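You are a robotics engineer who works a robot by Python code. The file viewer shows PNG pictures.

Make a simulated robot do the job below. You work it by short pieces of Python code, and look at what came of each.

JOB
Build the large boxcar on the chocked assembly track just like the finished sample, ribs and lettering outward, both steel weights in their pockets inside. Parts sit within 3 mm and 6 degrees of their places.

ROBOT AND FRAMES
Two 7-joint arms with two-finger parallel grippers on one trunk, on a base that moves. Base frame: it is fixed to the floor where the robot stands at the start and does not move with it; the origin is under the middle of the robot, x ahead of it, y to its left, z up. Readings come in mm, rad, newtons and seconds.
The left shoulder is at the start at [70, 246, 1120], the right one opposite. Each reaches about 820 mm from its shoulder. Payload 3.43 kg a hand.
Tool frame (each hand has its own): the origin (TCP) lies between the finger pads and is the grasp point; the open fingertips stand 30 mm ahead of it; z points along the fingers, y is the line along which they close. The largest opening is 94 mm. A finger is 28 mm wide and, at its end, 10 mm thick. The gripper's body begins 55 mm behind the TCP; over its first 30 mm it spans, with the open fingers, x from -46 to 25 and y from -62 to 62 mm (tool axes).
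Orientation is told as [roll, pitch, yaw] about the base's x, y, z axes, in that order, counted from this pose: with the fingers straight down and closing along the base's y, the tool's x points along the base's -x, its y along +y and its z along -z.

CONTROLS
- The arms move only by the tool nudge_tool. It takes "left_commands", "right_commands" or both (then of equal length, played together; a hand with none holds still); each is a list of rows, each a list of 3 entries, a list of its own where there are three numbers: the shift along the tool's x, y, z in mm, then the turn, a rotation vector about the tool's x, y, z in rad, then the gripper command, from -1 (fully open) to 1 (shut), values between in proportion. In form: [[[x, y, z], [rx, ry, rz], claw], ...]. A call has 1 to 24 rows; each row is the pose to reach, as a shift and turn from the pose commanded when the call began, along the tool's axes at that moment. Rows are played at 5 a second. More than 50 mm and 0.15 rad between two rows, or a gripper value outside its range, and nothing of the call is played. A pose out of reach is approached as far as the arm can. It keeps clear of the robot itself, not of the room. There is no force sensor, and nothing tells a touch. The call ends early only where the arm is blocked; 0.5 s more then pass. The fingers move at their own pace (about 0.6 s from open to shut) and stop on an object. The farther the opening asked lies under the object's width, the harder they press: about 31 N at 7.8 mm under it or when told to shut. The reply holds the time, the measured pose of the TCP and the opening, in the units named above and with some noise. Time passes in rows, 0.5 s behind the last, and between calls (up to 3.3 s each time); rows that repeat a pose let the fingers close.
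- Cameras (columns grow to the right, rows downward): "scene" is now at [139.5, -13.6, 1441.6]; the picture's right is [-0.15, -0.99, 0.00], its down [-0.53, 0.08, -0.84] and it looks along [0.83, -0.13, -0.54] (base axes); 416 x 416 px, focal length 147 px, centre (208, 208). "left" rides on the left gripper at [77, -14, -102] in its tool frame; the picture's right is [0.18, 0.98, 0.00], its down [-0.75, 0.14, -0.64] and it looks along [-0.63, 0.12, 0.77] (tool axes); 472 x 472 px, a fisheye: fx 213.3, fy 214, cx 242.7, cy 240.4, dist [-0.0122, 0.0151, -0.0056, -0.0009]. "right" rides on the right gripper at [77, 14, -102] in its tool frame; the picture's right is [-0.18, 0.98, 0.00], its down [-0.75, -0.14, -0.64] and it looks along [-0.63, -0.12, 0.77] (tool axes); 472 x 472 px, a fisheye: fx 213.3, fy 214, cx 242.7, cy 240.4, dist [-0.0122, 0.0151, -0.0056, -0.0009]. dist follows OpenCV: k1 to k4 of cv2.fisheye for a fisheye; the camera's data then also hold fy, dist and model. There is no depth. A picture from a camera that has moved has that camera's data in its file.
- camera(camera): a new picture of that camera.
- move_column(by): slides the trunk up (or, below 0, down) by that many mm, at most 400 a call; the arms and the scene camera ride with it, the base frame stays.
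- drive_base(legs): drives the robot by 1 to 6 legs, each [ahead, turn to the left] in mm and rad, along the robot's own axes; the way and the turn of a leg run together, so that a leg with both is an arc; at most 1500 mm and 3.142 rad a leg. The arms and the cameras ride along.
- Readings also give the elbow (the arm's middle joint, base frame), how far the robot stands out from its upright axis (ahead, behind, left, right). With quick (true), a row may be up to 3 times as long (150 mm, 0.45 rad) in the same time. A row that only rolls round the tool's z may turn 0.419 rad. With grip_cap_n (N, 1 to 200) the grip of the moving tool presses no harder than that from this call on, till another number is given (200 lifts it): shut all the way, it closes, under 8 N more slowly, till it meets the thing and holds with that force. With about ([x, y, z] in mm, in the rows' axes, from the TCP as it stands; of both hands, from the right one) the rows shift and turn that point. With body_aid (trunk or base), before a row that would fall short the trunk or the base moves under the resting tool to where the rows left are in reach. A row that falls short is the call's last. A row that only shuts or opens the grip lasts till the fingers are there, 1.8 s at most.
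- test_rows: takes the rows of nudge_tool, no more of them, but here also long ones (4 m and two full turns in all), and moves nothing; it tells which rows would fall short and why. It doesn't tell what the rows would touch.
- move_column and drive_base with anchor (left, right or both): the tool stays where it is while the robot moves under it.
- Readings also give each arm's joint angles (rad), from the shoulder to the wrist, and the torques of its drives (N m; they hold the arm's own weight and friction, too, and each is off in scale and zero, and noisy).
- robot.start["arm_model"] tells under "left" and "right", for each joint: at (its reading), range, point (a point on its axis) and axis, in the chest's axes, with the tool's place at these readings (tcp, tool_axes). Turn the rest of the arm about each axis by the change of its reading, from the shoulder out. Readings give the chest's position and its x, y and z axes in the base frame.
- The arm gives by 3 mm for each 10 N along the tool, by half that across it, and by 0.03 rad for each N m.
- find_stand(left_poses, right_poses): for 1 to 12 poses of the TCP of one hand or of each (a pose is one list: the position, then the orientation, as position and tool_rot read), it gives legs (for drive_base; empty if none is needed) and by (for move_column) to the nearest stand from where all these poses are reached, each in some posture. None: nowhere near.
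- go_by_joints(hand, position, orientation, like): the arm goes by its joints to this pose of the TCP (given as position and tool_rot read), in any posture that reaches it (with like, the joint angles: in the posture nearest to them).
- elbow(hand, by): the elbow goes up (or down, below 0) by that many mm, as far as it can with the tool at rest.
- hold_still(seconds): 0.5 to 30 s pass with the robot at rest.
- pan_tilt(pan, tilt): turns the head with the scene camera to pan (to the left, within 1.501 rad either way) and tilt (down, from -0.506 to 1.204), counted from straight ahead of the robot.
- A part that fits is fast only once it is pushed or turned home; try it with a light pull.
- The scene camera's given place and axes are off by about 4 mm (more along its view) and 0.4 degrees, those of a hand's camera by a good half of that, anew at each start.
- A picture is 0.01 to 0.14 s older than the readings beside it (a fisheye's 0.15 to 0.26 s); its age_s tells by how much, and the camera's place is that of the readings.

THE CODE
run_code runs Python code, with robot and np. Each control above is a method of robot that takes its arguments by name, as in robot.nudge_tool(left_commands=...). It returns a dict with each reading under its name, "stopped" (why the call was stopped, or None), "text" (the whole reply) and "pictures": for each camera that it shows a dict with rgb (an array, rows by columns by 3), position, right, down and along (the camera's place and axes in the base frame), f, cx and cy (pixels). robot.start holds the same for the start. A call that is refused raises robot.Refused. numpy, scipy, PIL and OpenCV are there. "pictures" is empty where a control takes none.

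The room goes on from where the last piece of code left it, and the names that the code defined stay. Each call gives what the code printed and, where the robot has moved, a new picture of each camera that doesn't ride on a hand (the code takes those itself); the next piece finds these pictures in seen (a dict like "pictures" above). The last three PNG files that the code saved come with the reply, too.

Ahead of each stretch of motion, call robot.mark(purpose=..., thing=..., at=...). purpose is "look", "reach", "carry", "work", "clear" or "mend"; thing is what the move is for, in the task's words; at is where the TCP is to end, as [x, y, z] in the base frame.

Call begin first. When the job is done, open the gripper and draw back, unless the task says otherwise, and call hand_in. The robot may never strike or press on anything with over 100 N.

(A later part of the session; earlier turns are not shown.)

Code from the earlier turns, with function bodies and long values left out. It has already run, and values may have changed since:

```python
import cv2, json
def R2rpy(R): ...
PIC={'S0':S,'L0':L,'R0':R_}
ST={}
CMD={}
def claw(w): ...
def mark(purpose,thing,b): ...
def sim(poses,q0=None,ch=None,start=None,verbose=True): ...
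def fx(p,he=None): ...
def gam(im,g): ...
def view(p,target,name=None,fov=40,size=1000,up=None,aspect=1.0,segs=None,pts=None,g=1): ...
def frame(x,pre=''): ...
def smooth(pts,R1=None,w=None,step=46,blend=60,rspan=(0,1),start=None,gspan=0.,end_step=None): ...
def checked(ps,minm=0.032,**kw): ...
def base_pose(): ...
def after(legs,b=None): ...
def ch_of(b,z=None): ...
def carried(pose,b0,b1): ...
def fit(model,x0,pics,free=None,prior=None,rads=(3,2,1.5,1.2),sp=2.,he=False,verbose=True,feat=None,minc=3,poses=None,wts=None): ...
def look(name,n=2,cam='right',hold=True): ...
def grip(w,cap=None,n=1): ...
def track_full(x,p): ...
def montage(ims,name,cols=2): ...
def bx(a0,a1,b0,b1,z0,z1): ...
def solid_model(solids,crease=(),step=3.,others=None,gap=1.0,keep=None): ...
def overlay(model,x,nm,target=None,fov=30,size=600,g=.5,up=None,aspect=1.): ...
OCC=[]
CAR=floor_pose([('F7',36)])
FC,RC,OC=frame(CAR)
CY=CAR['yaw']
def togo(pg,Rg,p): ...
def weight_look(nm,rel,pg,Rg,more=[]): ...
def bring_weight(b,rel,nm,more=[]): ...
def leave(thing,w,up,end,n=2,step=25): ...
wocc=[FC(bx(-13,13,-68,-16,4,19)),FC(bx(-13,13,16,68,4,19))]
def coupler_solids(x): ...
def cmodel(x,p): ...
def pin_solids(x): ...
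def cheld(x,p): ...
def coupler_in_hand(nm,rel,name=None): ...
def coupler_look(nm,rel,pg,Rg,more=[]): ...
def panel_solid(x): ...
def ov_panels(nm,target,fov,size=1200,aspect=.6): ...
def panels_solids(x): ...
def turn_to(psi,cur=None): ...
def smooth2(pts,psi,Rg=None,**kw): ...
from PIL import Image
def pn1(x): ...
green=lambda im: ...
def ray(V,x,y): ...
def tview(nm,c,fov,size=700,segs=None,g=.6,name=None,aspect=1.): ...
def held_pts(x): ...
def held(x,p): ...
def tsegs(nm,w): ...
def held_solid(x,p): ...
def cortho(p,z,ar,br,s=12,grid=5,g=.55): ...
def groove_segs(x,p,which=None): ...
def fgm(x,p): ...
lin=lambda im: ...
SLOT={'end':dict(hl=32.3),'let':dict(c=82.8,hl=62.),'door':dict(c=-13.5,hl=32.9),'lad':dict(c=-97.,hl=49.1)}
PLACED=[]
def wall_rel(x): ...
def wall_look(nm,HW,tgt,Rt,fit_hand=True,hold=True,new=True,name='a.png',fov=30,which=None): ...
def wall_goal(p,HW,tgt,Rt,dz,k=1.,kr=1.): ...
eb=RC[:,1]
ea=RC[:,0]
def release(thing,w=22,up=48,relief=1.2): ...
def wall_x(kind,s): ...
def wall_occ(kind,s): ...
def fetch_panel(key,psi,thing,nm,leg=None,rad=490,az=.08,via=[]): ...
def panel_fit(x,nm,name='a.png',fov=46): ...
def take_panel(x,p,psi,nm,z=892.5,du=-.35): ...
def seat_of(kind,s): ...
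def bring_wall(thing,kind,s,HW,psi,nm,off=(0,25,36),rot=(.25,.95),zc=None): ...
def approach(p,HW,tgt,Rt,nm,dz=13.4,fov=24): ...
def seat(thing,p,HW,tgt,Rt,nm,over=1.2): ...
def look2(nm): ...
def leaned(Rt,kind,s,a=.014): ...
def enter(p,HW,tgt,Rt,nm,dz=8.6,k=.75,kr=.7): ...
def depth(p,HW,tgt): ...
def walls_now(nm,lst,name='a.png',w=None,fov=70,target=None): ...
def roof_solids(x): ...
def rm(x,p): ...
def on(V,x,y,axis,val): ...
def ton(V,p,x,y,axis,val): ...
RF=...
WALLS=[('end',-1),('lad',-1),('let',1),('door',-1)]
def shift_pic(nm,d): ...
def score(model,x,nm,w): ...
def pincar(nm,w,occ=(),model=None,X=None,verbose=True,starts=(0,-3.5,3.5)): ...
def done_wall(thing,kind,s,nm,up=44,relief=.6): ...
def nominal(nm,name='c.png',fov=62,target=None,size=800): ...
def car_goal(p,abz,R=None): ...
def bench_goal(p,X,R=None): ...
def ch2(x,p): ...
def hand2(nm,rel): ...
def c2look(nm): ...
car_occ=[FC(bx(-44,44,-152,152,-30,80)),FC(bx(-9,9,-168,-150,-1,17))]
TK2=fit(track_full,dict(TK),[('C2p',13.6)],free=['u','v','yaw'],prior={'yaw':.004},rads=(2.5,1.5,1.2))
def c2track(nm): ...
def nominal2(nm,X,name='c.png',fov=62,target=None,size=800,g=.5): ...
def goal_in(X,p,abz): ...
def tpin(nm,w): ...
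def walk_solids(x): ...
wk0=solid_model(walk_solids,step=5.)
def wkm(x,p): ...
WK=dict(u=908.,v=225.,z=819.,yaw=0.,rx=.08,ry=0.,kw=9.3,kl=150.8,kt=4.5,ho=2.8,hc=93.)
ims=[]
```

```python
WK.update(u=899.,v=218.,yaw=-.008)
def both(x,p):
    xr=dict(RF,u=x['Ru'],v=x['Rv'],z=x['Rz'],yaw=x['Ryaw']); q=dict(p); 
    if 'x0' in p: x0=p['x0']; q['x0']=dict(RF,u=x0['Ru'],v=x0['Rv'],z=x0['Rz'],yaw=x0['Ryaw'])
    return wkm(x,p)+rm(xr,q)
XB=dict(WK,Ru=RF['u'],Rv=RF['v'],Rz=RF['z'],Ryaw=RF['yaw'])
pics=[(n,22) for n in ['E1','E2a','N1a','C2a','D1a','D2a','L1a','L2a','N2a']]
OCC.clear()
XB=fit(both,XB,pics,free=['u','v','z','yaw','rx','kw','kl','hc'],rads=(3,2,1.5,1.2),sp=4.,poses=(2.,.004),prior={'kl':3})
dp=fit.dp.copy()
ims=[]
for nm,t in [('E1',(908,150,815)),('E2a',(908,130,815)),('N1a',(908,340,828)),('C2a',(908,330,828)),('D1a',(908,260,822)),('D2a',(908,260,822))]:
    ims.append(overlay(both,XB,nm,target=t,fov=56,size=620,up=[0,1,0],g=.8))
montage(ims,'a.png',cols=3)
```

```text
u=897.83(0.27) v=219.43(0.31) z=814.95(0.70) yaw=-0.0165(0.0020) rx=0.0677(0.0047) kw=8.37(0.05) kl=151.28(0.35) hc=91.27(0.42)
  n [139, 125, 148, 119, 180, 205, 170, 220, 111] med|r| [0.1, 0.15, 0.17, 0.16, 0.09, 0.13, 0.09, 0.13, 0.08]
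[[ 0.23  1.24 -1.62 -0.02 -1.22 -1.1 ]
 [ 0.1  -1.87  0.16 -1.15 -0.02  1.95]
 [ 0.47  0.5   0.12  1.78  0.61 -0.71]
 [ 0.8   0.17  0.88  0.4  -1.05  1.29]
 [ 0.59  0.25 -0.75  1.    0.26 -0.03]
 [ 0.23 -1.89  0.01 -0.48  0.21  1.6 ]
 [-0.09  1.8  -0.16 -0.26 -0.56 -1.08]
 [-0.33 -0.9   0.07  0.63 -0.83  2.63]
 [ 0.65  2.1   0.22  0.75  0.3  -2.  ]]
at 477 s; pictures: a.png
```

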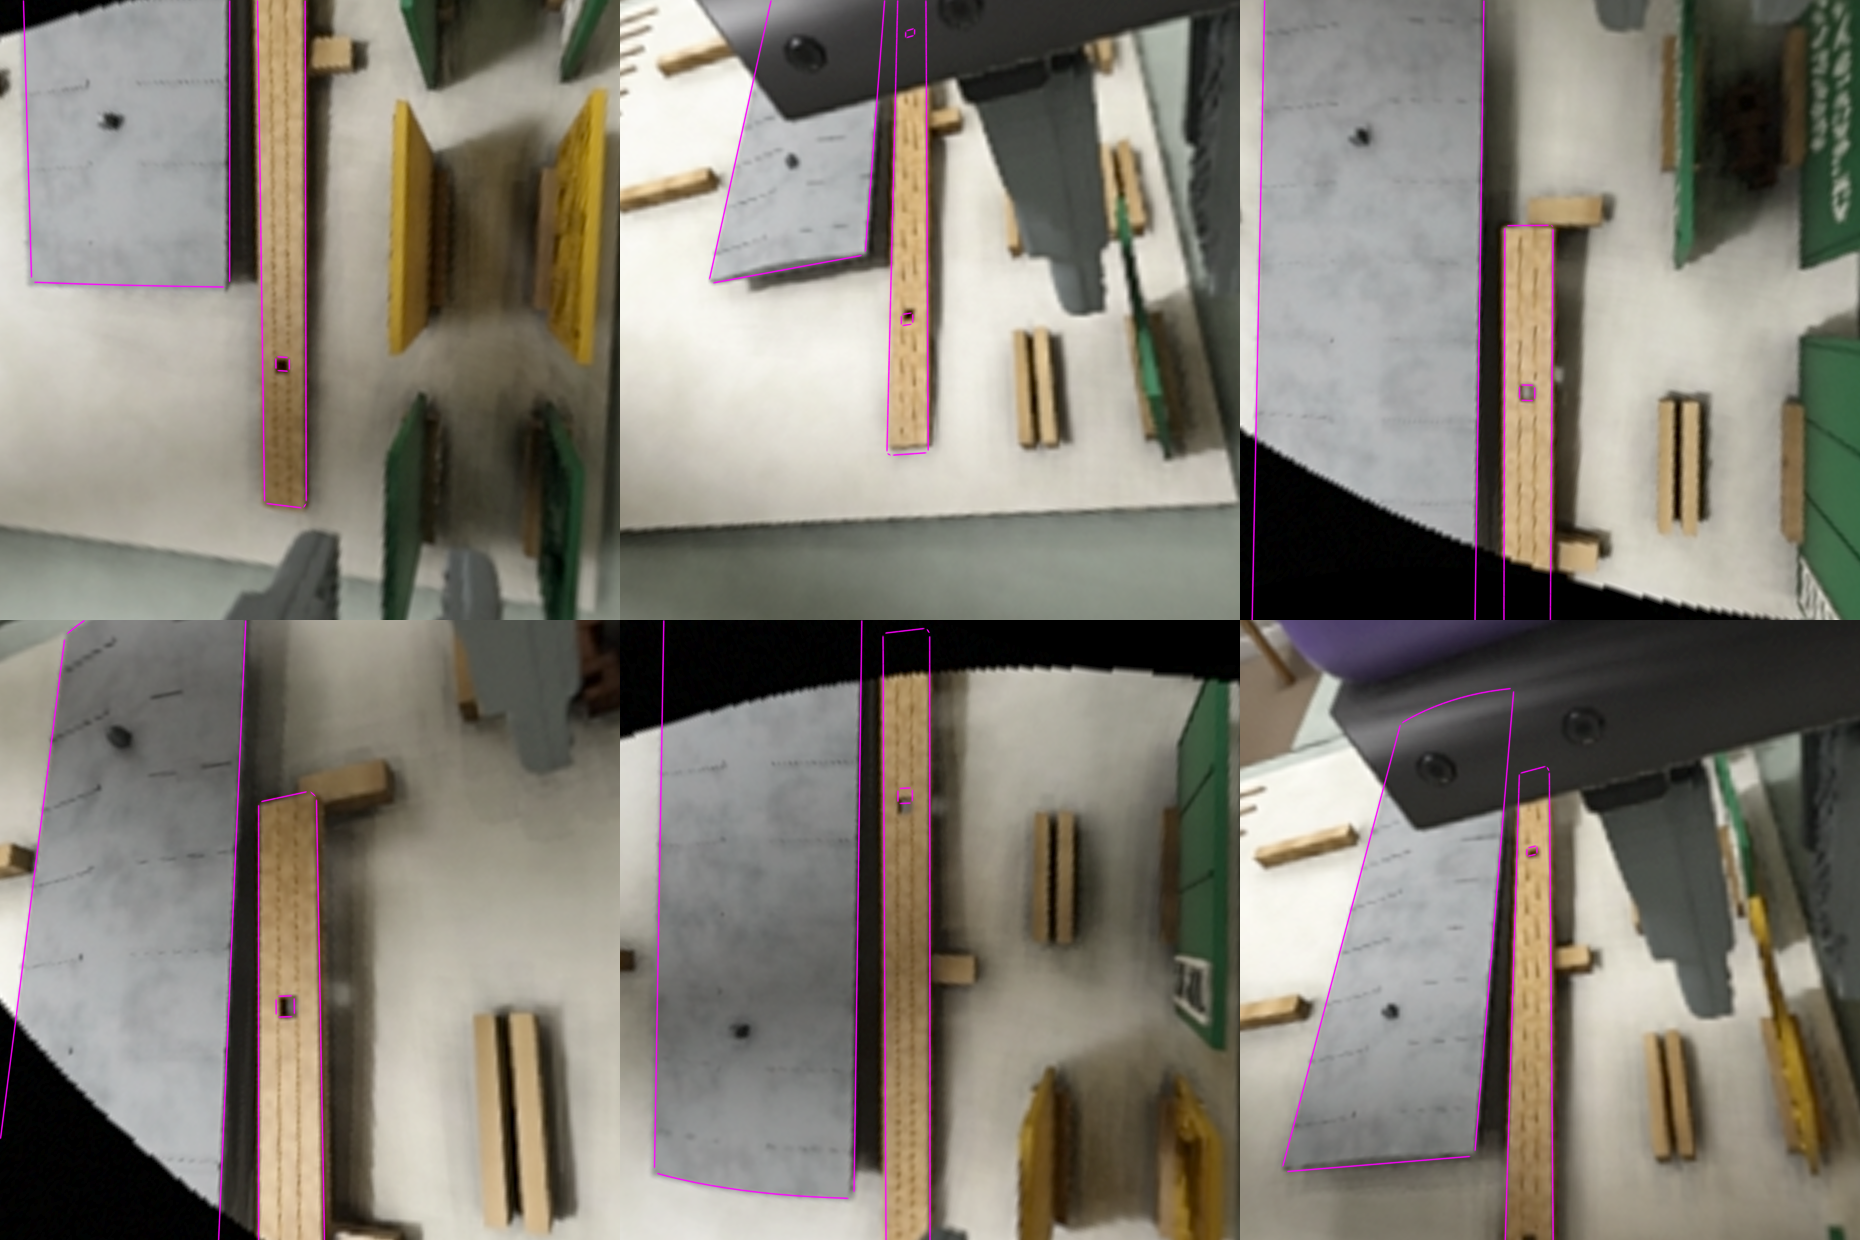

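```python
WK=dict({k:XB[k] for k in WK},kt=3.,kw=8.8,z=816.8)
p=fx('T4'); p0=CMD['p'].copy()
chk=FC([22,-10,150])
st=(p0,CMD['R'],claw(34))
ps=smooth([p0+[0,0,14]],step=14,start=st)
ps+=smooth2([p0*[1,1,0]+[0,0,990],chk],CY,rspan=(.36,1),blend=16,step=30,start=ps[-1])
print(len(ps)); o=sim(ps); print(o[:,[0,1,2,3,4,5,6,9,10,11]])
for q in ps: print(RC.T@(q[0]-OC),round(R2rpy(q[1])[2],2))
qe=o[-1,:7]
gW=frame(WK)[0]([0,-79,-2.3])+[0,0,30]; print(gW)
for leg in ([400,0],[450,0],[500,0],[450,.1],[500,.1],[500,.2],[560,.2]):
    b1=after([leg]); c=carried(ps[-1],base_pose(),b1)
    p2=smooth2([gW+[0,0,45]],-np.pi/2,start=c,rspan=(0,.9)); p2+=smooth([gW,gW+[0,0,50],np.array([836.6,234,890.]),np.array([836.6,234,862.]),np.array([837.6,313,900.]),np.array([837.6,313,853.]),np.array([837.6,313,975.])],start=p2[-1],blend=2)
    o2=sim(p2,q0=qe,ch=ch_of(b1),start=c,verbose=False); print(leg,np.round(b1,2),c[0],'min margin %.2f err %.1f elbow %.0f'%(o2[:,11].min(),o2[:,10].max(),o2[:,9].min()),o2[-4,:7])
```

```text
16
sim end q [ 0.36  2.21  0.84  1.24  0.6  -1.13 -0.19] elbow [ 709.97 -329.07 1358.52] min elbow z 1225 max err 0.0 min margin 0.16
[[   1.41    2.36    0.35    0.63    0.08   -1.26   -1.75 1225.18    0.01    0.2 ]
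 [   1.29    2.38    0.41    0.7     0.12   -1.28   -1.75 1249.84    0.      0.19]
 [   1.19    2.39    0.47    0.75    0.15   -1.3    -1.74 1270.85    0.      0.17]
 [   1.1     2.41    0.53    0.8     0.17   -1.33   -1.73 1291.38    0.      0.16]
 [   1.02    2.4     0.55    0.87    0.21   -1.3    -1.62 1304.53    0.      0.17]
 [   0.96    2.38    0.56    0.92    0.24   -1.27   -1.49 1313.38    0.      0.19]
 [   0.9     2.36    0.57    0.97    0.28   -1.24   -1.37 1321.17    0.      0.21]
 [   0.84    2.34    0.59    1.01    0.32   -1.22   -1.24 1328.01    0.      0.23]
 [   0.78    2.32    0.61    1.05    0.35   -1.2    -1.11 1334.01    0.      0.25]
 [   0.72    2.3     0.63    1.09    0.39   -1.18   -0.99 1339.25    0.      0.27]
 [   0.66    2.28    0.66    1.12    0.43   -1.17   -0.86 1343.8     0.      0.28]
 [   0.6     2.26    0.69    1.15    0.47   -1.15   -0.73 1347.72    0.      0.3 ]
 [   0.54    2.25    0.73    1.17    0.5    -1.15   -0.6  1351.1     0.      0.32]
 [   0.48    2.23    0.76    1.2     0.54   -1.14   -0.46 1353.98    0.      0.33]
 [   0.42    2.22    0.8     1.22    0.57   -1.13   -0.33 1356.44    0.      0.34]
 [   0.36    2.21    0.84    1.24    0.6    -1.13   -0.19 1358.52    0.      0.36]]
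[   0.83 -173.23   50.5 ] 1.47
[   0.83 -173.23   78.79] 1.47
[   0.83 -173.23  107.08] 1.47
[   1.33 -169.37  134.45] 1.47
[   3.15 -155.28  139.62] 1.36
[   4.87 -142.08  140.56] 1.23
[   6.58 -128.87  141.51] 1.1
[   8.29 -115.66  142.45] 0.96
[  10.01 -102.45  143.39] 0.83
[ 11.72 -89.25 144.34] 0.7
[ 13.43 -76.04 145.28] 0.57
[ 15.15 -62.83 146.22] 0.44
[ 16.86 -49.62 147.17] 0.3
[ 18.57 -36.42 148.11] 0.17
[ 20.29 -23.21 149.06] 0.04
[ 22. -10. 150.] -0.09
[896.53 140.78 839.16]
[400, 0] [219.4   75.25   1.57] [ 957.56  -84.65 1001.66] min margin 0.03 err 9.7 elbow 1319 [-0.79  2.42  2.28  1.78  0.72 -0.5   1.67]
[450, 0] [219.55 125.25   1.57] [ 957.71  -34.65 1001.66] min margin 0.03 err 19.5 elbow 1316 [-0.66  2.35  2.15  1.85  0.71 -0.44  1.52]
[500, 0] [219.7  175.25   1.57] [ 957.86   15.35 1001.66] min margin 0.03 err 25.2 elbow 1309 [-0.52  2.29  1.98  1.9   0.71 -0.4   1.36]
[450, 0.1] [197.07 124.57   1.67] [ 947.5    39.16 1001.66] min margin 0.05 err 0.0 elbow 1295 [-0.51  2.21  1.93  1.76  0.64 -0.5   1.54]
[500, 0.1] [194.72 174.49   1.67] [ 945.15   89.08 1001.66] min margin 0.08 err 0.0 elbow 1282 [-0.35  2.17  1.74  1.78  0.66 -0.48  1.39]
[500, 0.2] [169.86 172.07   1.77] [ 925.07  162.01 1001.66] min margin 0.19 err 0.0 elbow 1238 [-0.15  2.08  1.47  1.64  0.66 -0.59  1.41]
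[560, 0.2] [164.05 231.69   1.77] [ 919.27  221.63 1001.66] min margin 0.24 err 0.0 elbow 1233 [-0.01  2.04  1.24  1.61  0.79 -0.64  1.22]
at 477 s; pictures: none, as the robot has not moved
```

```python
mark('clear','boxcar',chk)
grip(34)
print(ST['right_gripper_width'])
assert ST['right_gripper_width']>28
checked(ps)
p=look('T5'); p=pincar('T5',34,wocc+PLACED,model=fgm); print(RC.T@(p['pt']-OC))
sg=[]
def wall_top_segs(X):
    F=frame(X)[0]; sg=[]
    for k,s in WALLS:
        hb=SLOT[k]['hl']-.7
        if k=='end': c_=[F([a,s*147.3+b,78.3]) for a,b in((-hb,-1.5),(-hb,1.5),(hb,1.5),(hb,-1.5))]
        else: c_=[F([s*38.25+a,-s*SLOT[k]['c']+b,78.3]) for a,b in((-1.5,-hb),(1.5,-hb),(1.5,hb),(-1.5,hb))]
        sg+=[(c_[i],c_[(i+1)%4]) for i in range(4)]
    return sg
sg=wall_top_segs(CAR)
montage([view(p,FC([0,0,60]),None,92,1800,up=[1,0,0],g=.5,segs=sg,aspect=.36),view(p,FC([0,0,60]),None,92,1800,up=[1,0,0],g=.5,aspect=.36)],'a.png',cols=1)
```

```text
t 477.1 tcp [ 921.5  -643.88  887.5 ] err [ 1.1   1.39 -0.67] rot err(mrad) [ 1.18 -0.25  8.48] open 34.5 q [ 1.5   2.35  0.32  0.55  0.06 -1.28 -1.75] chest [ 218.2  -324.75 1220.2 ]
34.5
t 480.9 tcp [ 955.87 -484.14 1001.9 ] err [-0.49  0.51  0.24] rot err(mrad) [ 1.   -0.09  7.26] open 34.5 q [ 0.37  2.21  0.85  1.23  0.59 -1.14 -0.19] chest [ 218.18 -324.65 1220.2 ]
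T5 tcp [ 956.36 -483.32 1002.2 ] rpy [  3.05   2.03 -83.42] off cmd [0.   1.33 0.54] [3.21 1.75 7.84] blend [-0.33 -0.59  0.2 ] w 34.5
pin [(720, np.float64(-0.2)), (592, np.float64(-5.1)), (716, np.float64(-0.2))] -> du 1.56 dv -0.15 dz -0.05 dyaw 0.0048
[ 20.27  -8.76 150.58]
at 481 s; pictures: scene, a.png
```

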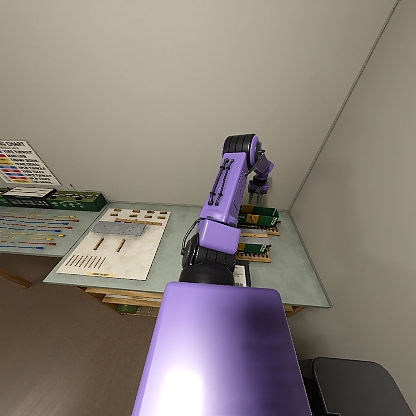

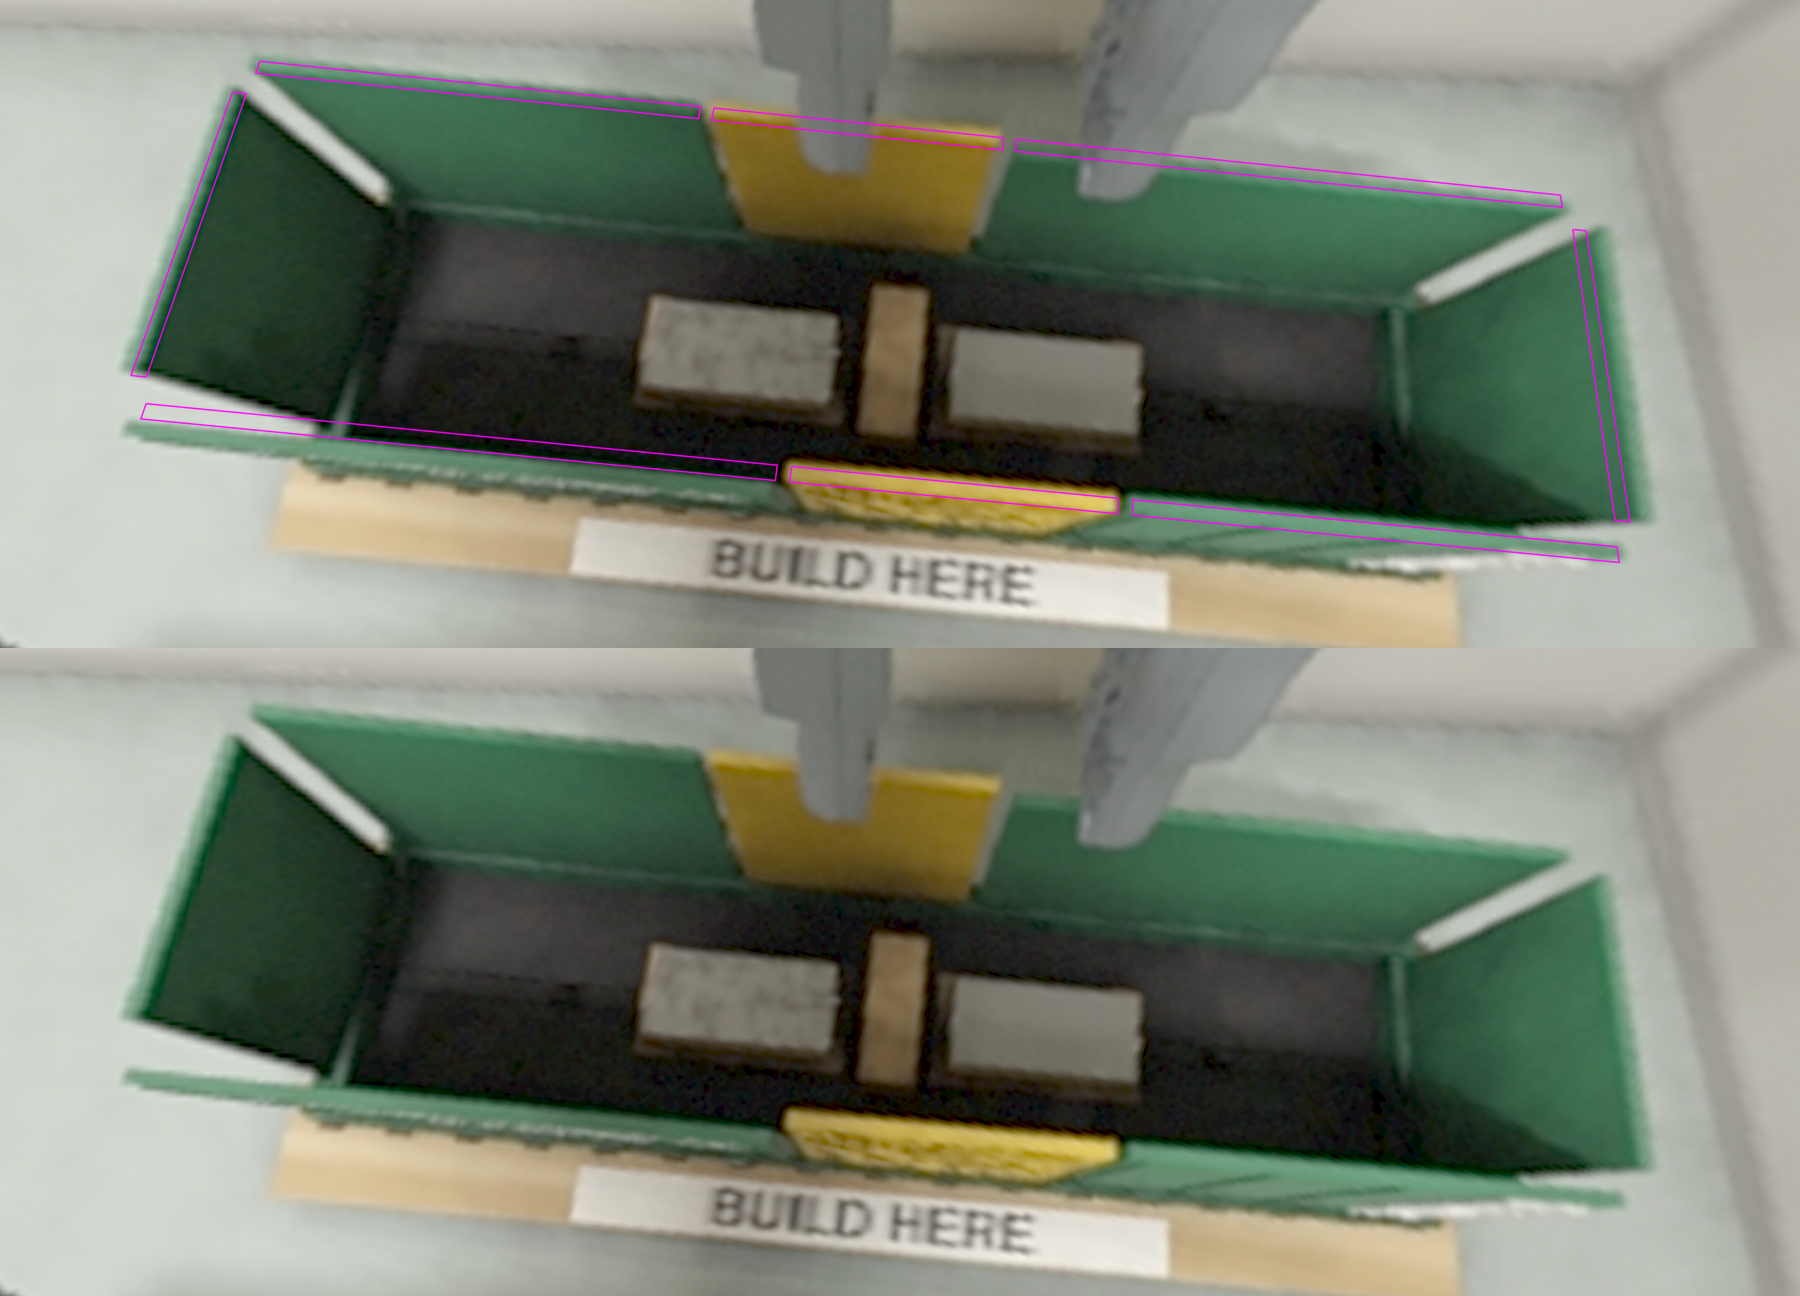

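```python
p=fx('T5'); off=(CMD['p']-p['pt'])*[.8,.5,.8]; print(off); Q=lambda *a:FC(list(a))+off
ps=smooth([Q(0,-146,126),Q(0,-146,97)],step=34,blend=14,end_step=12)
ps+=smooth([Q(0,-131.2,97)],step=5,start=ps[-1]); ps+=[ps[-1]]
n1=len(ps)
ps+=smooth([Q(0,-134,104),Q(0,-134,126)],step=14,blend=4,start=ps[-1])
ps+=smooth([Q(-68,70,128),Q(-68,70,97)],step=38,blend=14,end_step=12,start=ps[-1])
ps+=smooth([Q(-53.3,70,97)],step=5,start=ps[-1]); ps+=[ps[-1]]
n2=len(ps)
ps+=smooth([Q(-56,70,104),Q(-56,70,128),Q(0,60,150)],step=20,blend=10,start=ps[-1])
for q in ps: print(RC.T@(q[0]-off-OC))
o=sim(ps); print(len(ps),n1,n2)
```

```text
[ 1.29 -0.7  -0.47]
[ 16.01 -40.17 144.96]
[ 11.36 -70.92 139.45]
[   6.71 -101.66  133.94]
[   2.06 -132.39  128.44]
[   0.   -146.    111.52]
[   0. -146.   97.]
[   0.   -141.07   97.  ]
[  -0.   -136.13   97.  ]
[  -0.  -131.2   97. ]
[  -0.  -131.2   97. ]
[   0.   -133.94  106.37]
[  -0.   -134.    116.18]
[  -0. -134.  126.]
[ -10.8  -101.6   126.32]
[-21.6  -69.21 126.64]
[-32.4  -36.81 126.95]
[-43.19  -4.42 127.27]
[-53.99  27.98 127.59]
[-64.5  59.5 127.7]
[-68.    70.   110.91]
[-68.  70.  97.]
[-63.1  70.   97. ]
[-58.2  70.   97. ]
[-53.3  70.   97. ]
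[-53.3  70.   97. ]
[-56.    70.   114.64]
[-49.51  68.84 130.28]
[-33.08  65.91 137.01]
[-16.54  62.95 143.5 ]
[  0.  60. 150.]
sim end q [ 0.11  2.29  1.11  1.47  0.58 -1.01 -0.15] elbow [ 700.38 -288.3  1387.67] min elbow z 1284 max err 0.0 min margin 0.17
30 10 25
at 481 s; pictures: none, as the robot has not moved
```

```python
mark('mend','end wall',ps[n1-1][0]); checked(ps[:n1])
mark('mend','lettered side wall',ps[n2-1][0]); checked(ps[n1:])
p=look('T6'); p=pincar('T6',34,wocc+PLACED,model=fgm); print(RC.T@(p['pt']-OC))
sg=wall_top_segs(CAR)
montage([view(p,FC([0,20,60]),None,96,1800,up=[1,0,0],g=.5,segs=sg,aspect=.36),view(p,FC([0,20,60]),None,96,1800,up=[1,0,0],g=.5,aspect=.36)],'a.png',cols=1)
```

```text
t 483.7 tcp [ 924.96 -601.87  947.9 ] err [ 0.27  2.17 -0.3 ] rot err(mrad) [ 1.99 -0.18  7.26] open 34.5 q [ 0.95  2.21  0.31  0.93  0.56 -1.19 -0.34] chest [ 218.27 -324.53 1220.2 ]
t 488.2 tcp [ 940.64 -412.29 1002.9 ] err [-1.47  1.34  1.7 ] rot err(mrad) [2.17 1.82 9.26] open 34.5 q [ 0.14  2.3   1.11  1.47  0.54 -1.01 -0.13] chest [ 217.03 -324.44 1218.8 ]
T6 tcp [ 940.87 -411.8  1003.86] rpy [  3.72   2.91 -82.82] off cmd [-1.25  1.83  2.67] [3.96 2.58 8.44] blend [-0.04 -0.35 -0.26] w 34.5
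pin [(806, np.float64(0.2)), (791, np.float64(-0.1)), (630, np.float64(4.3))] -> du 1.13 dv 0.20 dz 0.27 dyaw 0.0049
[ -0.88  60.84 151.93]
at 489 s; pictures: scene, a.png
```

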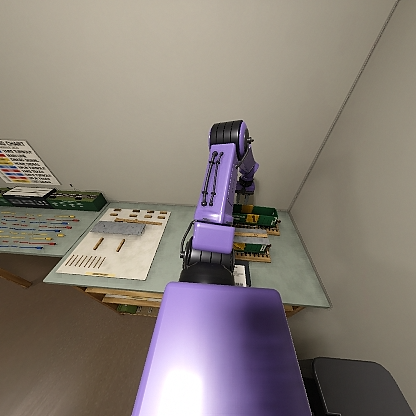

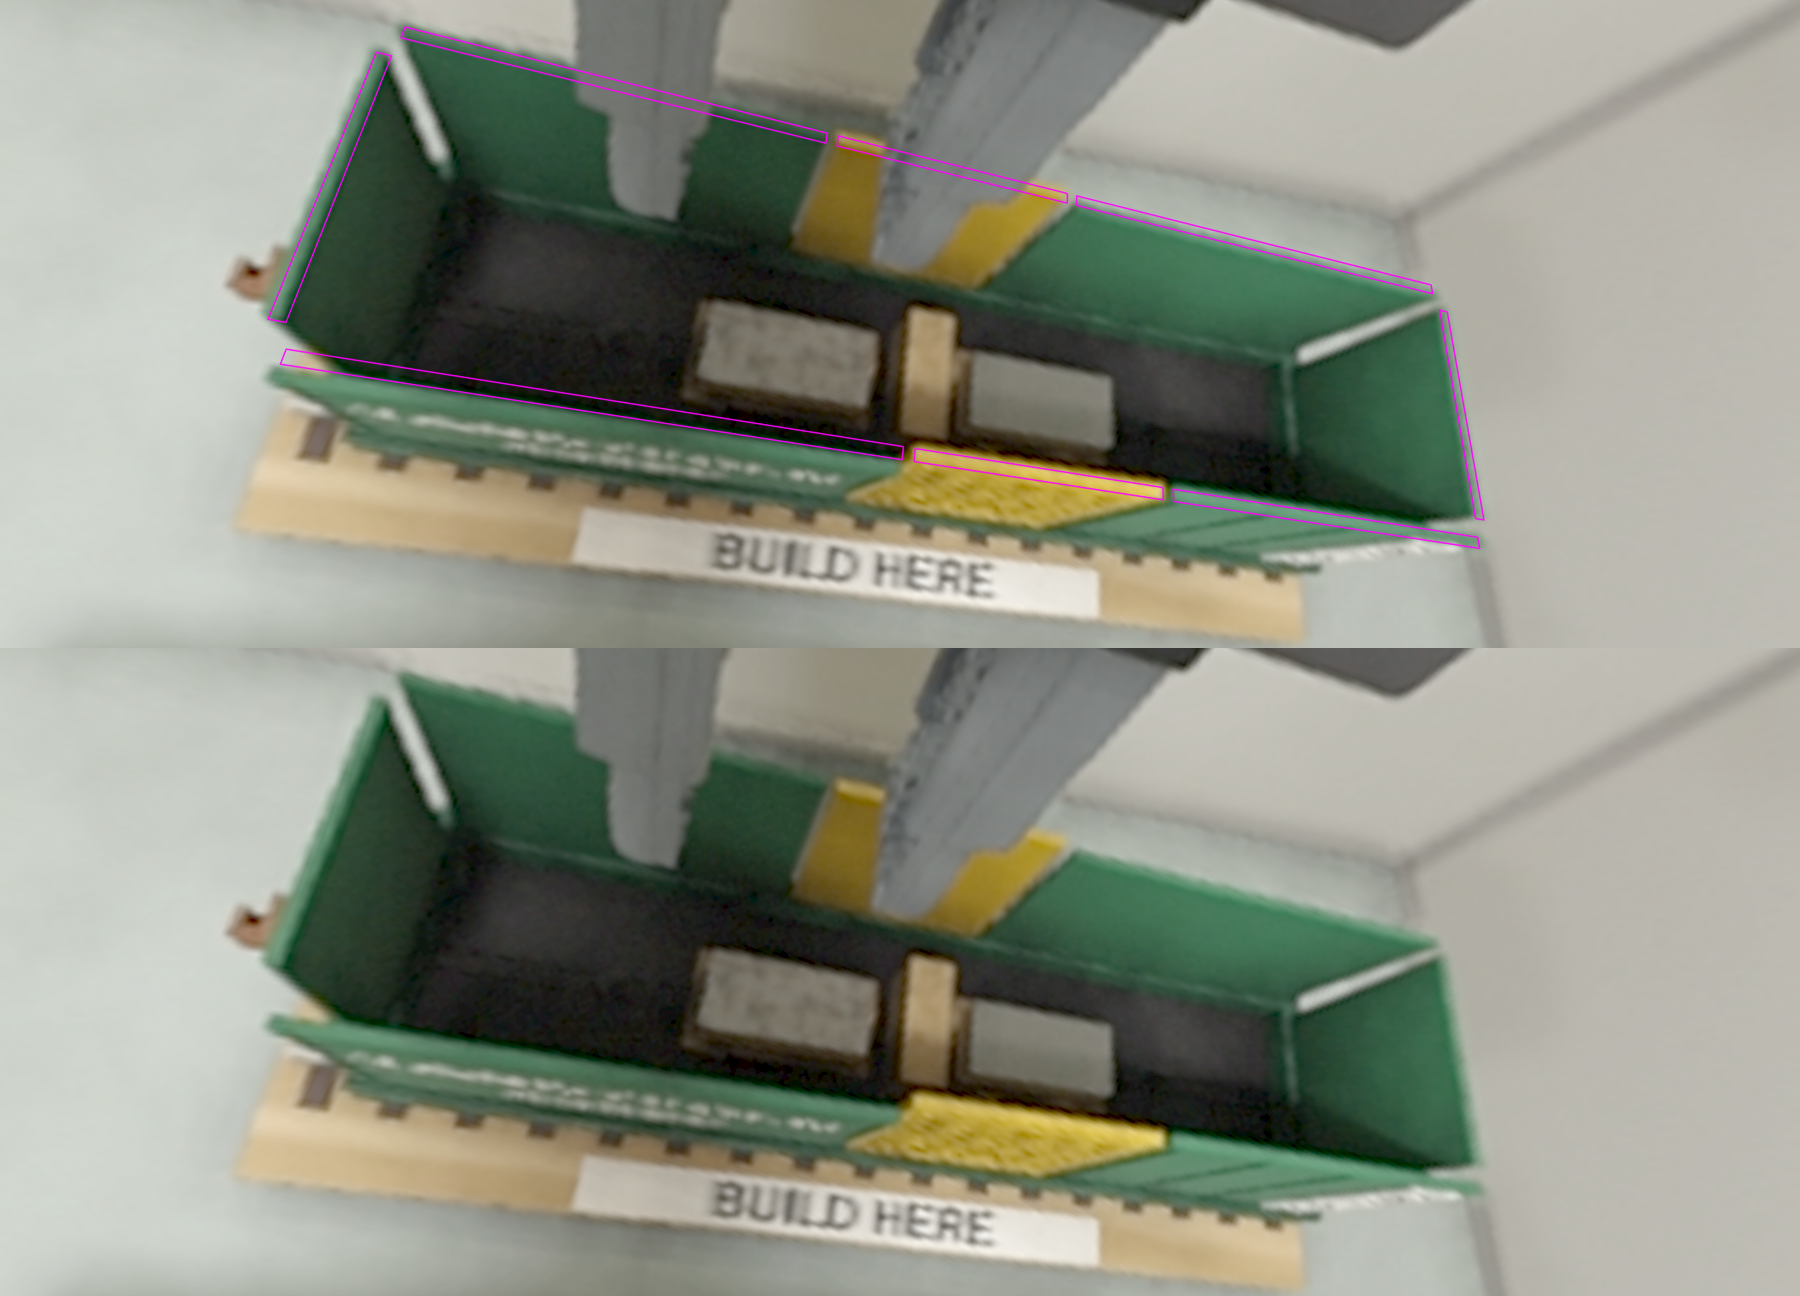

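```python
ims=[]
for nm in ['N2t','N2d','L2p','L2d','N2n','N2o','E2p','E2d','E2o','T5','T6','E2n']:
    p=fx(nm); print(nm,'cam',RC.T@(p['position']-OC),'tcp',RC.T@(p['pt']-OC),'psi %.2f'%R2rpy(p['Rt'])[2])
    V=view(p,FC([-38,85,60]),None,62,470,up=eb,g=.5,segs=wall_top_segs(CAR),aspect=1.15); im=V['rgb'].copy(); cv2.putText(im,nm,(5,20),0,.7,(255,255,0),2); ims.append(im)
montage(ims,'a.png',cols=4)
```

```text
N2t cam [-24.14 161.41 188.28] tcp [-36.75  83.05  89.53] psi -1.66
N2d cam [-22.14 161.95 231.1 ] tcp [-35.02  83.49 132.45] psi -1.66
L2p cam [ 52.67 201.29 230.2 ] tcp [ 41.33 123.22 131.06] psi -1.65
L2d cam [ 52.84 174.18 230.15] tcp [ 40.31  95.93 131.29] psi -1.66
N2n cam [ -4.49 164.59 195.07] tcp [-16.83  86.27  96.24] psi -1.67
N2o cam [  5.1  178.44 233.6 ] tcp [ -7.35 100.16 134.76] psi -1.67
E2p cam [-79.93 186.92 231.37] tcp [ -1.97 174.62 132.25] psi -0.10
E2d cam [-78.16 162.2  235.8 ] tcp [  0.49 149.3  137.31] psi -0.10
E2o cam [-78.5  166.13 230.83] tcp [ -0.78 154.74 131.42] psi -0.09
T5 cam [-57.62   2.7  249.85] tcp [ 20.27  -8.76 150.58] psi -0.09
T6 cam [-78.68  72.2  251.27] tcp [ -0.88  60.84 151.93] psi -0.09
E2n cam [-78.64 168.95 196.1 ] tcp [ -0.83 157.53  96.76] psi -0.09
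at 489 s; pictures: a.png
```

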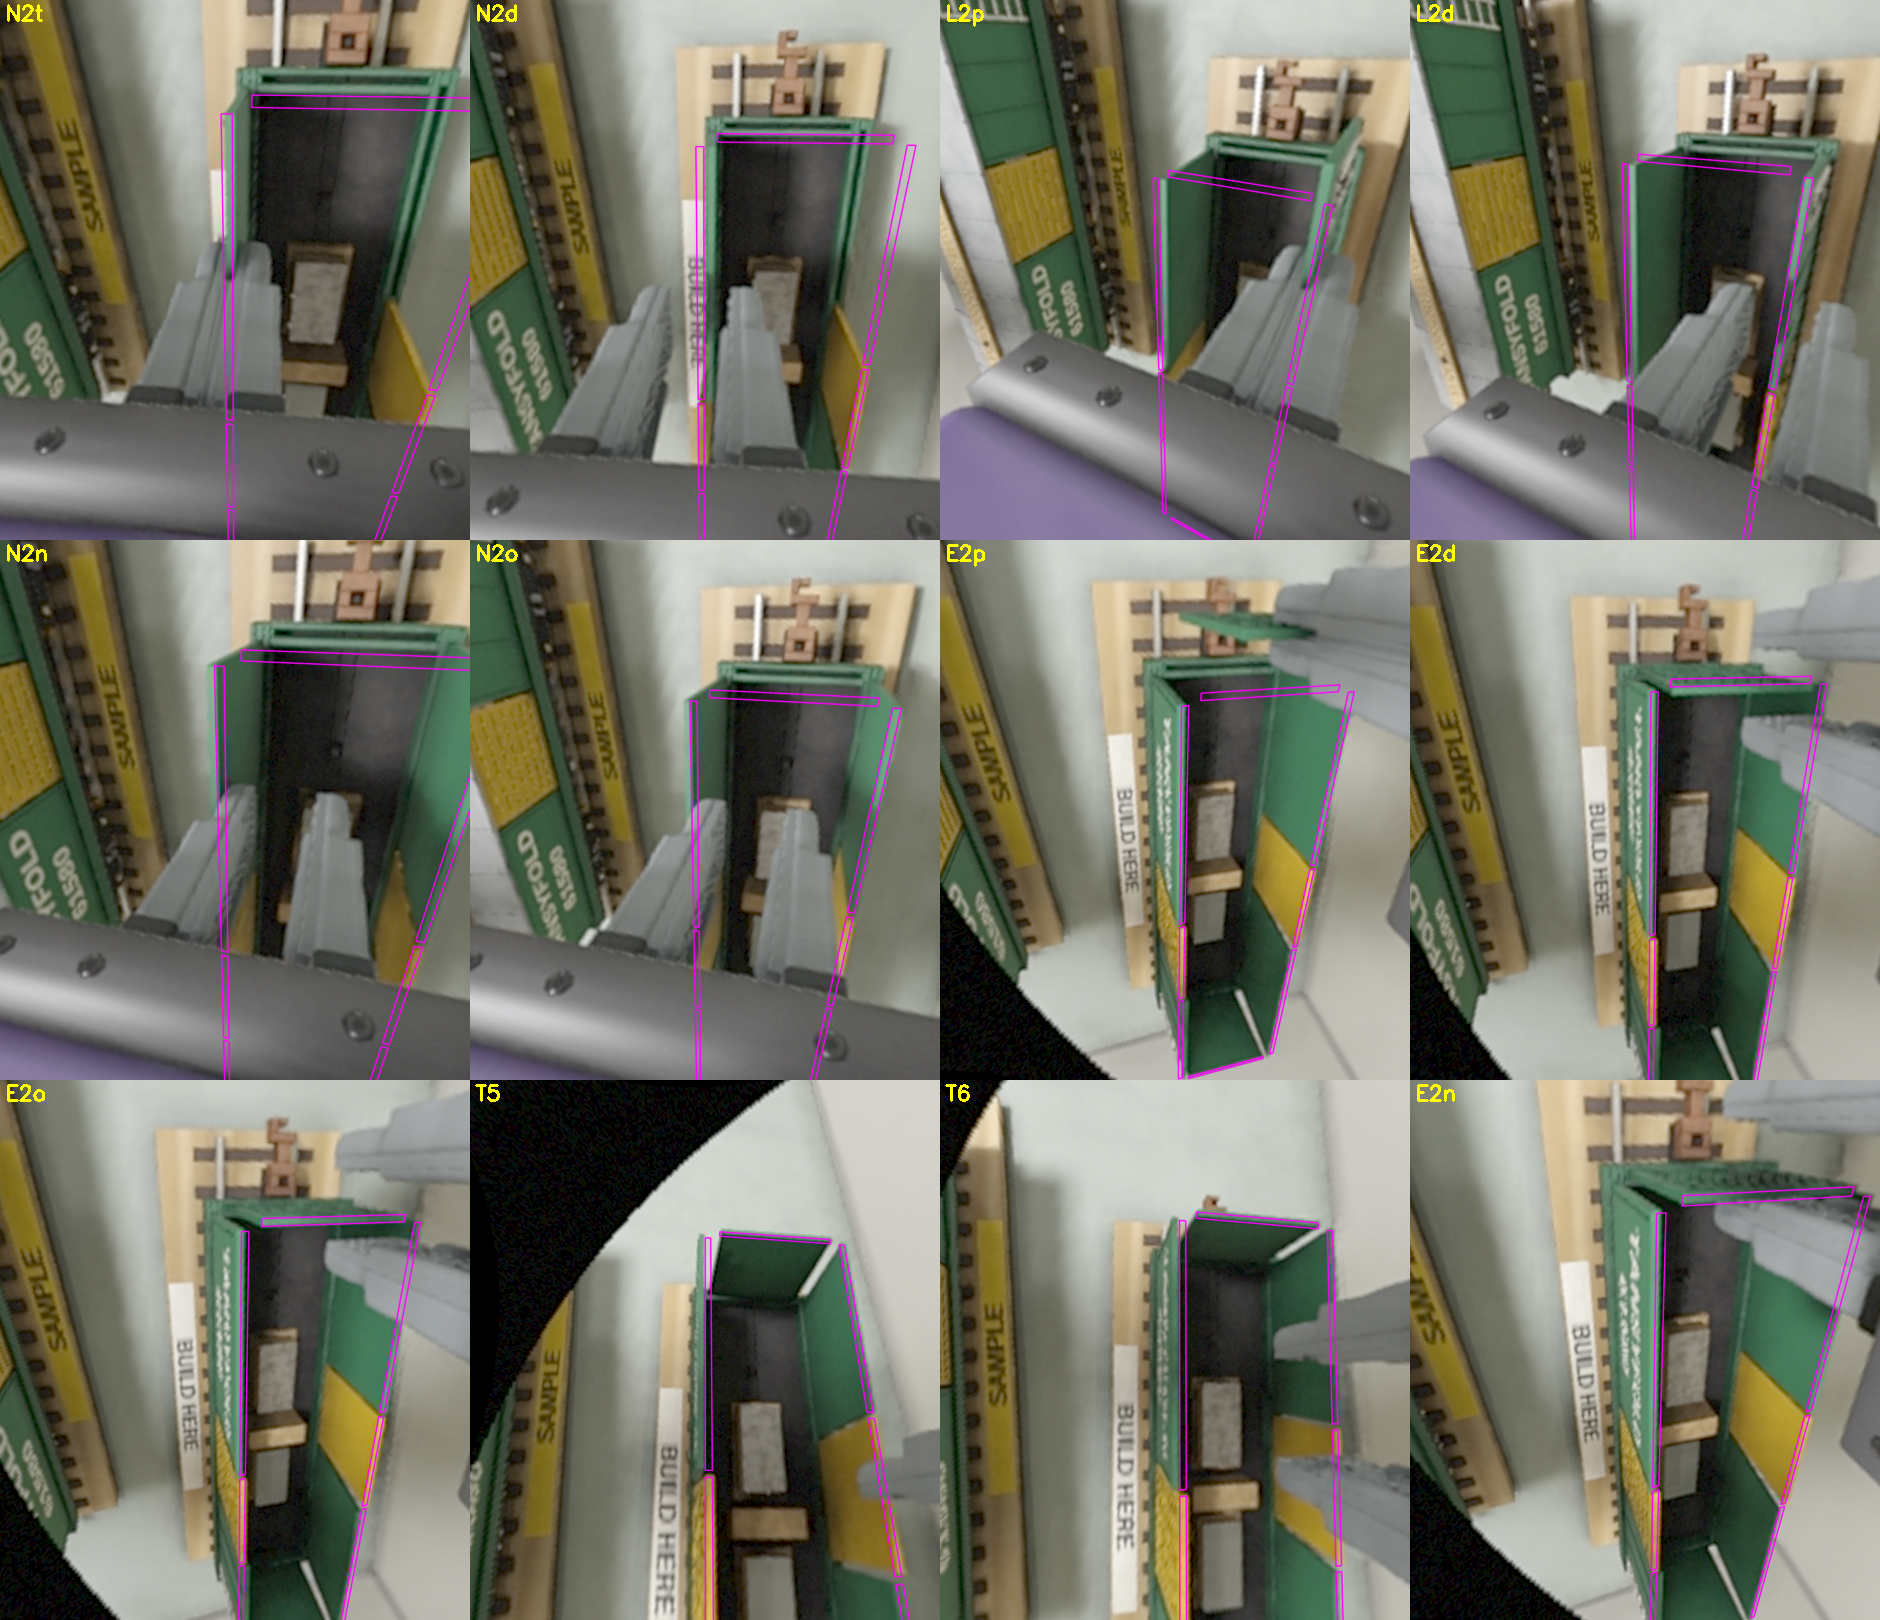

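```python
p=fx('T6'); off=np.array([1.2,-.3,-.5]); Q=lambda *a:FC(list(a))+off
ps=smooth2([Q(-38.2,83,128),Q(-38.2,83,97)],CY-np.pi/2,w=26,rspan=(0,.66),blend=10,step=16,end_step=12)
for q in ps: print(RC.T@(q[0]-off-OC),round(R2rpy(q[1])[2],2))
mark('mend','lettered side wall',ps[-1][0]); checked(ps)
p=look('T7'); p=pincar('T7',26,wocc+PLACED,model=fgm); print(RC.T@(p['pt']-OC))
V=nominal2('T7',CAR,target=FC([-25,105,78]),fov=66,size=900)
```

```text
[ -3.43  61.78 147.99] -0.23
[ -6.98  63.95 145.95] -0.37
[-10.54  66.12 143.9 ] -0.51
[-14.09  68.29 141.86] -0.65
[-17.64  70.46 139.82] -0.79
[-21.2   72.62 137.78] -0.93
[-24.75  74.79 135.73] -1.07
[-28.3   76.96 133.69] -1.21
[-31.83  79.11 131.58] -1.35
[-34.9   80.99 128.69] -1.49
[-37.06  82.31 124.84] -1.63
[-38.2   83.   111.86] -1.66
[-38.2  83.   97. ] -1.66
t 491.7 tcp [ 904.25 -386.23  948.3 ] err [-1.84  0.62  0.14] rot err(mrad) [ 2.42  4.81 12.06] open 26.3 q [-0.21  2.21  1.26  1.66  0.92 -0.88  1.13] chest [ 217.07 -324.64 1218.9 ]
T7 tcp [ 904.23 -386.18  949.41] rpy [   -3.53     1.8  -1648.81] off cmd [-1.86  0.67  1.24] [ 2.09  3.36 13.25] blend [ 0.    0.05 -0.51] w 26.3
pin [(183, np.float64(0.3)), (113, np.float64(-2.0)), (155, np.float64(2.6))] -> du 0.32 dv 0.31 dz -0.24 dyaw 0.0037
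[-38.86  83.11  97.98]
at 492 s; pictures: scene, c.png
```

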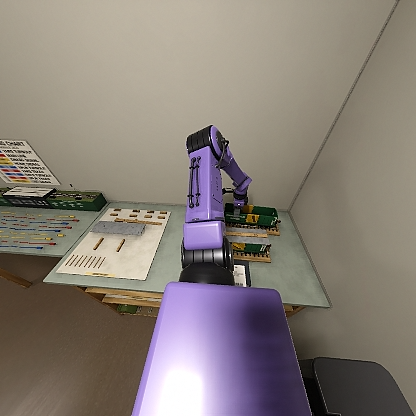

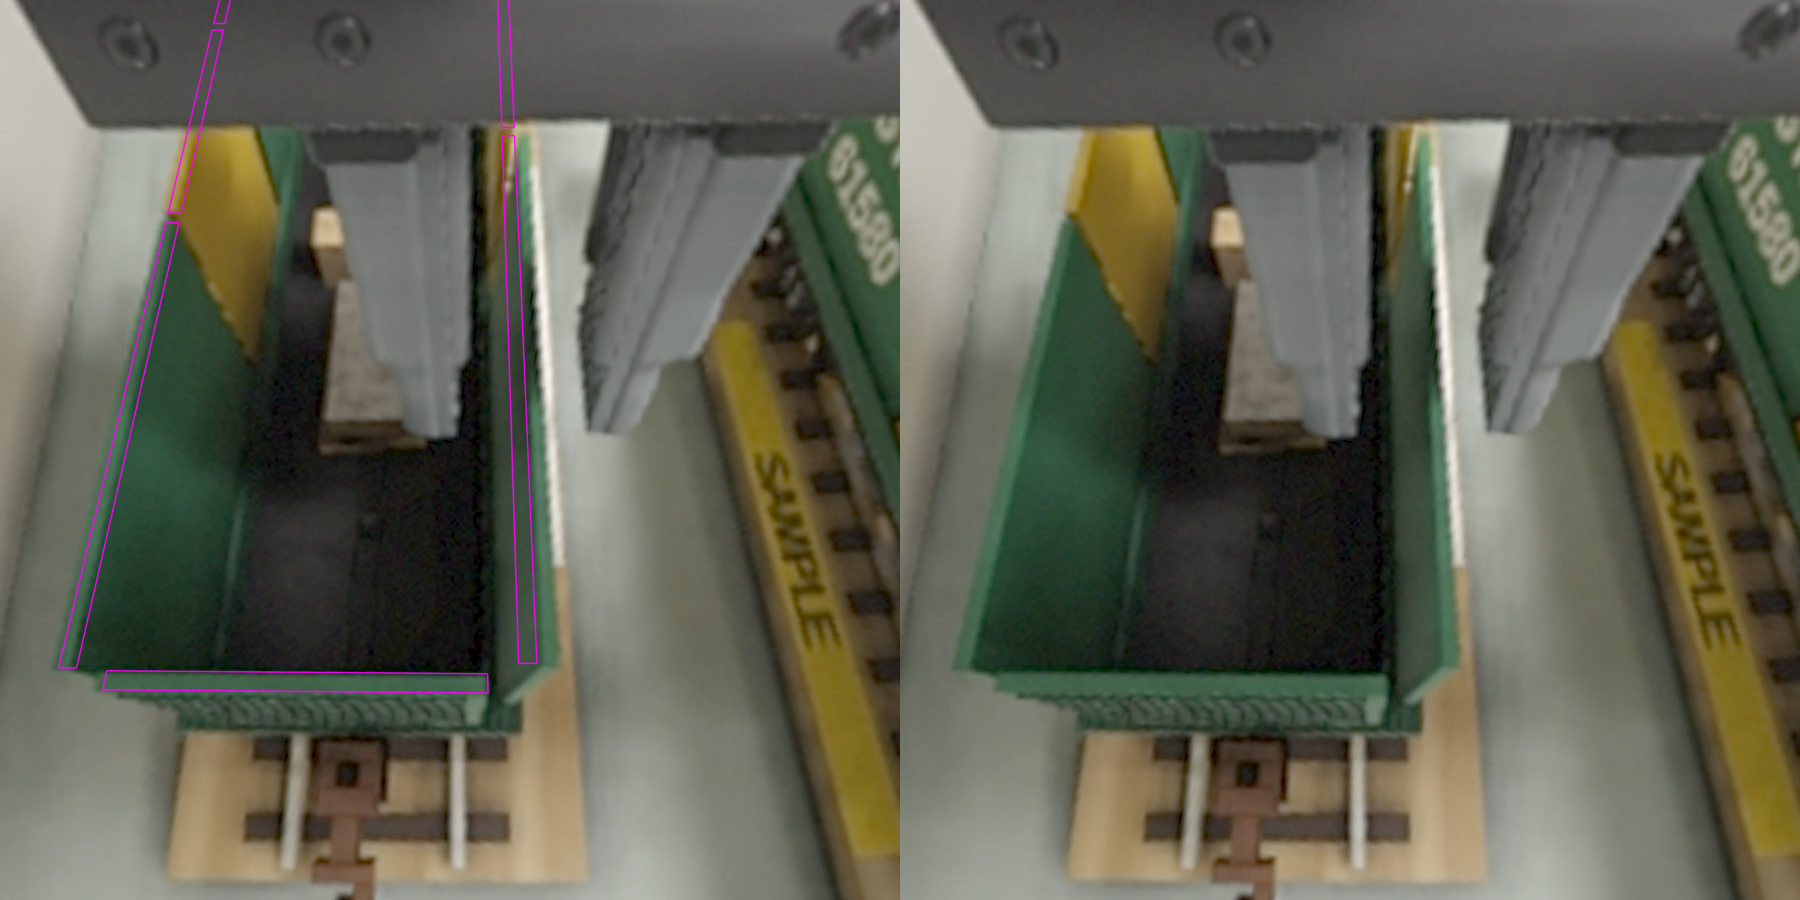

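```python
OCC[:]=car_occ+PLACED
yt=fit(track_full,dict(TK2),[('T7',26)],free=['u','v','z'],prior={'z':.7},rads=(2.5,1.5,1.2)); OCC.clear()
print('track centre at b=+170 in car frame',RC.T@(frame(yt)[0]([0,170,0])-OC))
g=CMD['p']+2.0*ea; R_=CMD['R']
checked([(g,R_,claw(w)) for w in (16,9,4.6,4.6)])
p=look('T8'); p=pincar('T8',p['w'],wocc+PLACED,model=fgm); print(RC.T@(p['pt']-OC))
V=nominal2('T8',CAR,target=FC([-25,105,78]),fov=66,size=900)
```

```text
u=934.31(0.09) v=-473.33(0.15) z=812.06(0.40)
  n [145] med|r| [0.1]
track centre at b=+170 in car frame [ -2.16 169.26 -39.6 ]
t 493.9 tcp [ 906.4  -385.76  948.9 ] err [-1.68  1.27  0.74] rot err(mrad) [ 0.26  2.99 12.06] open 3.6 q [-0.21  2.21  1.26  1.65  0.92 -0.89  1.14] chest [ 216.83 -324.48 1218.9 ]
T8 tcp [ 906.68 -385.65  949.95] rpy [   -3.97     0.72 -1649.01] off cmd [-1.4   1.39  1.79] [ 1.05  3.9  13.05] blend [-0.28 -0.11 -0.35] w 3.6
pin [(259, np.float64(0.9)), (115, np.float64(-1.5)), (227, np.float64(3.0))] -> du -0.41 dv 0.91 dz -0.22 dyaw -0.0022
[-36.19  83.12  98.5 ]
at 494 s; pictures: scene, c.png
```

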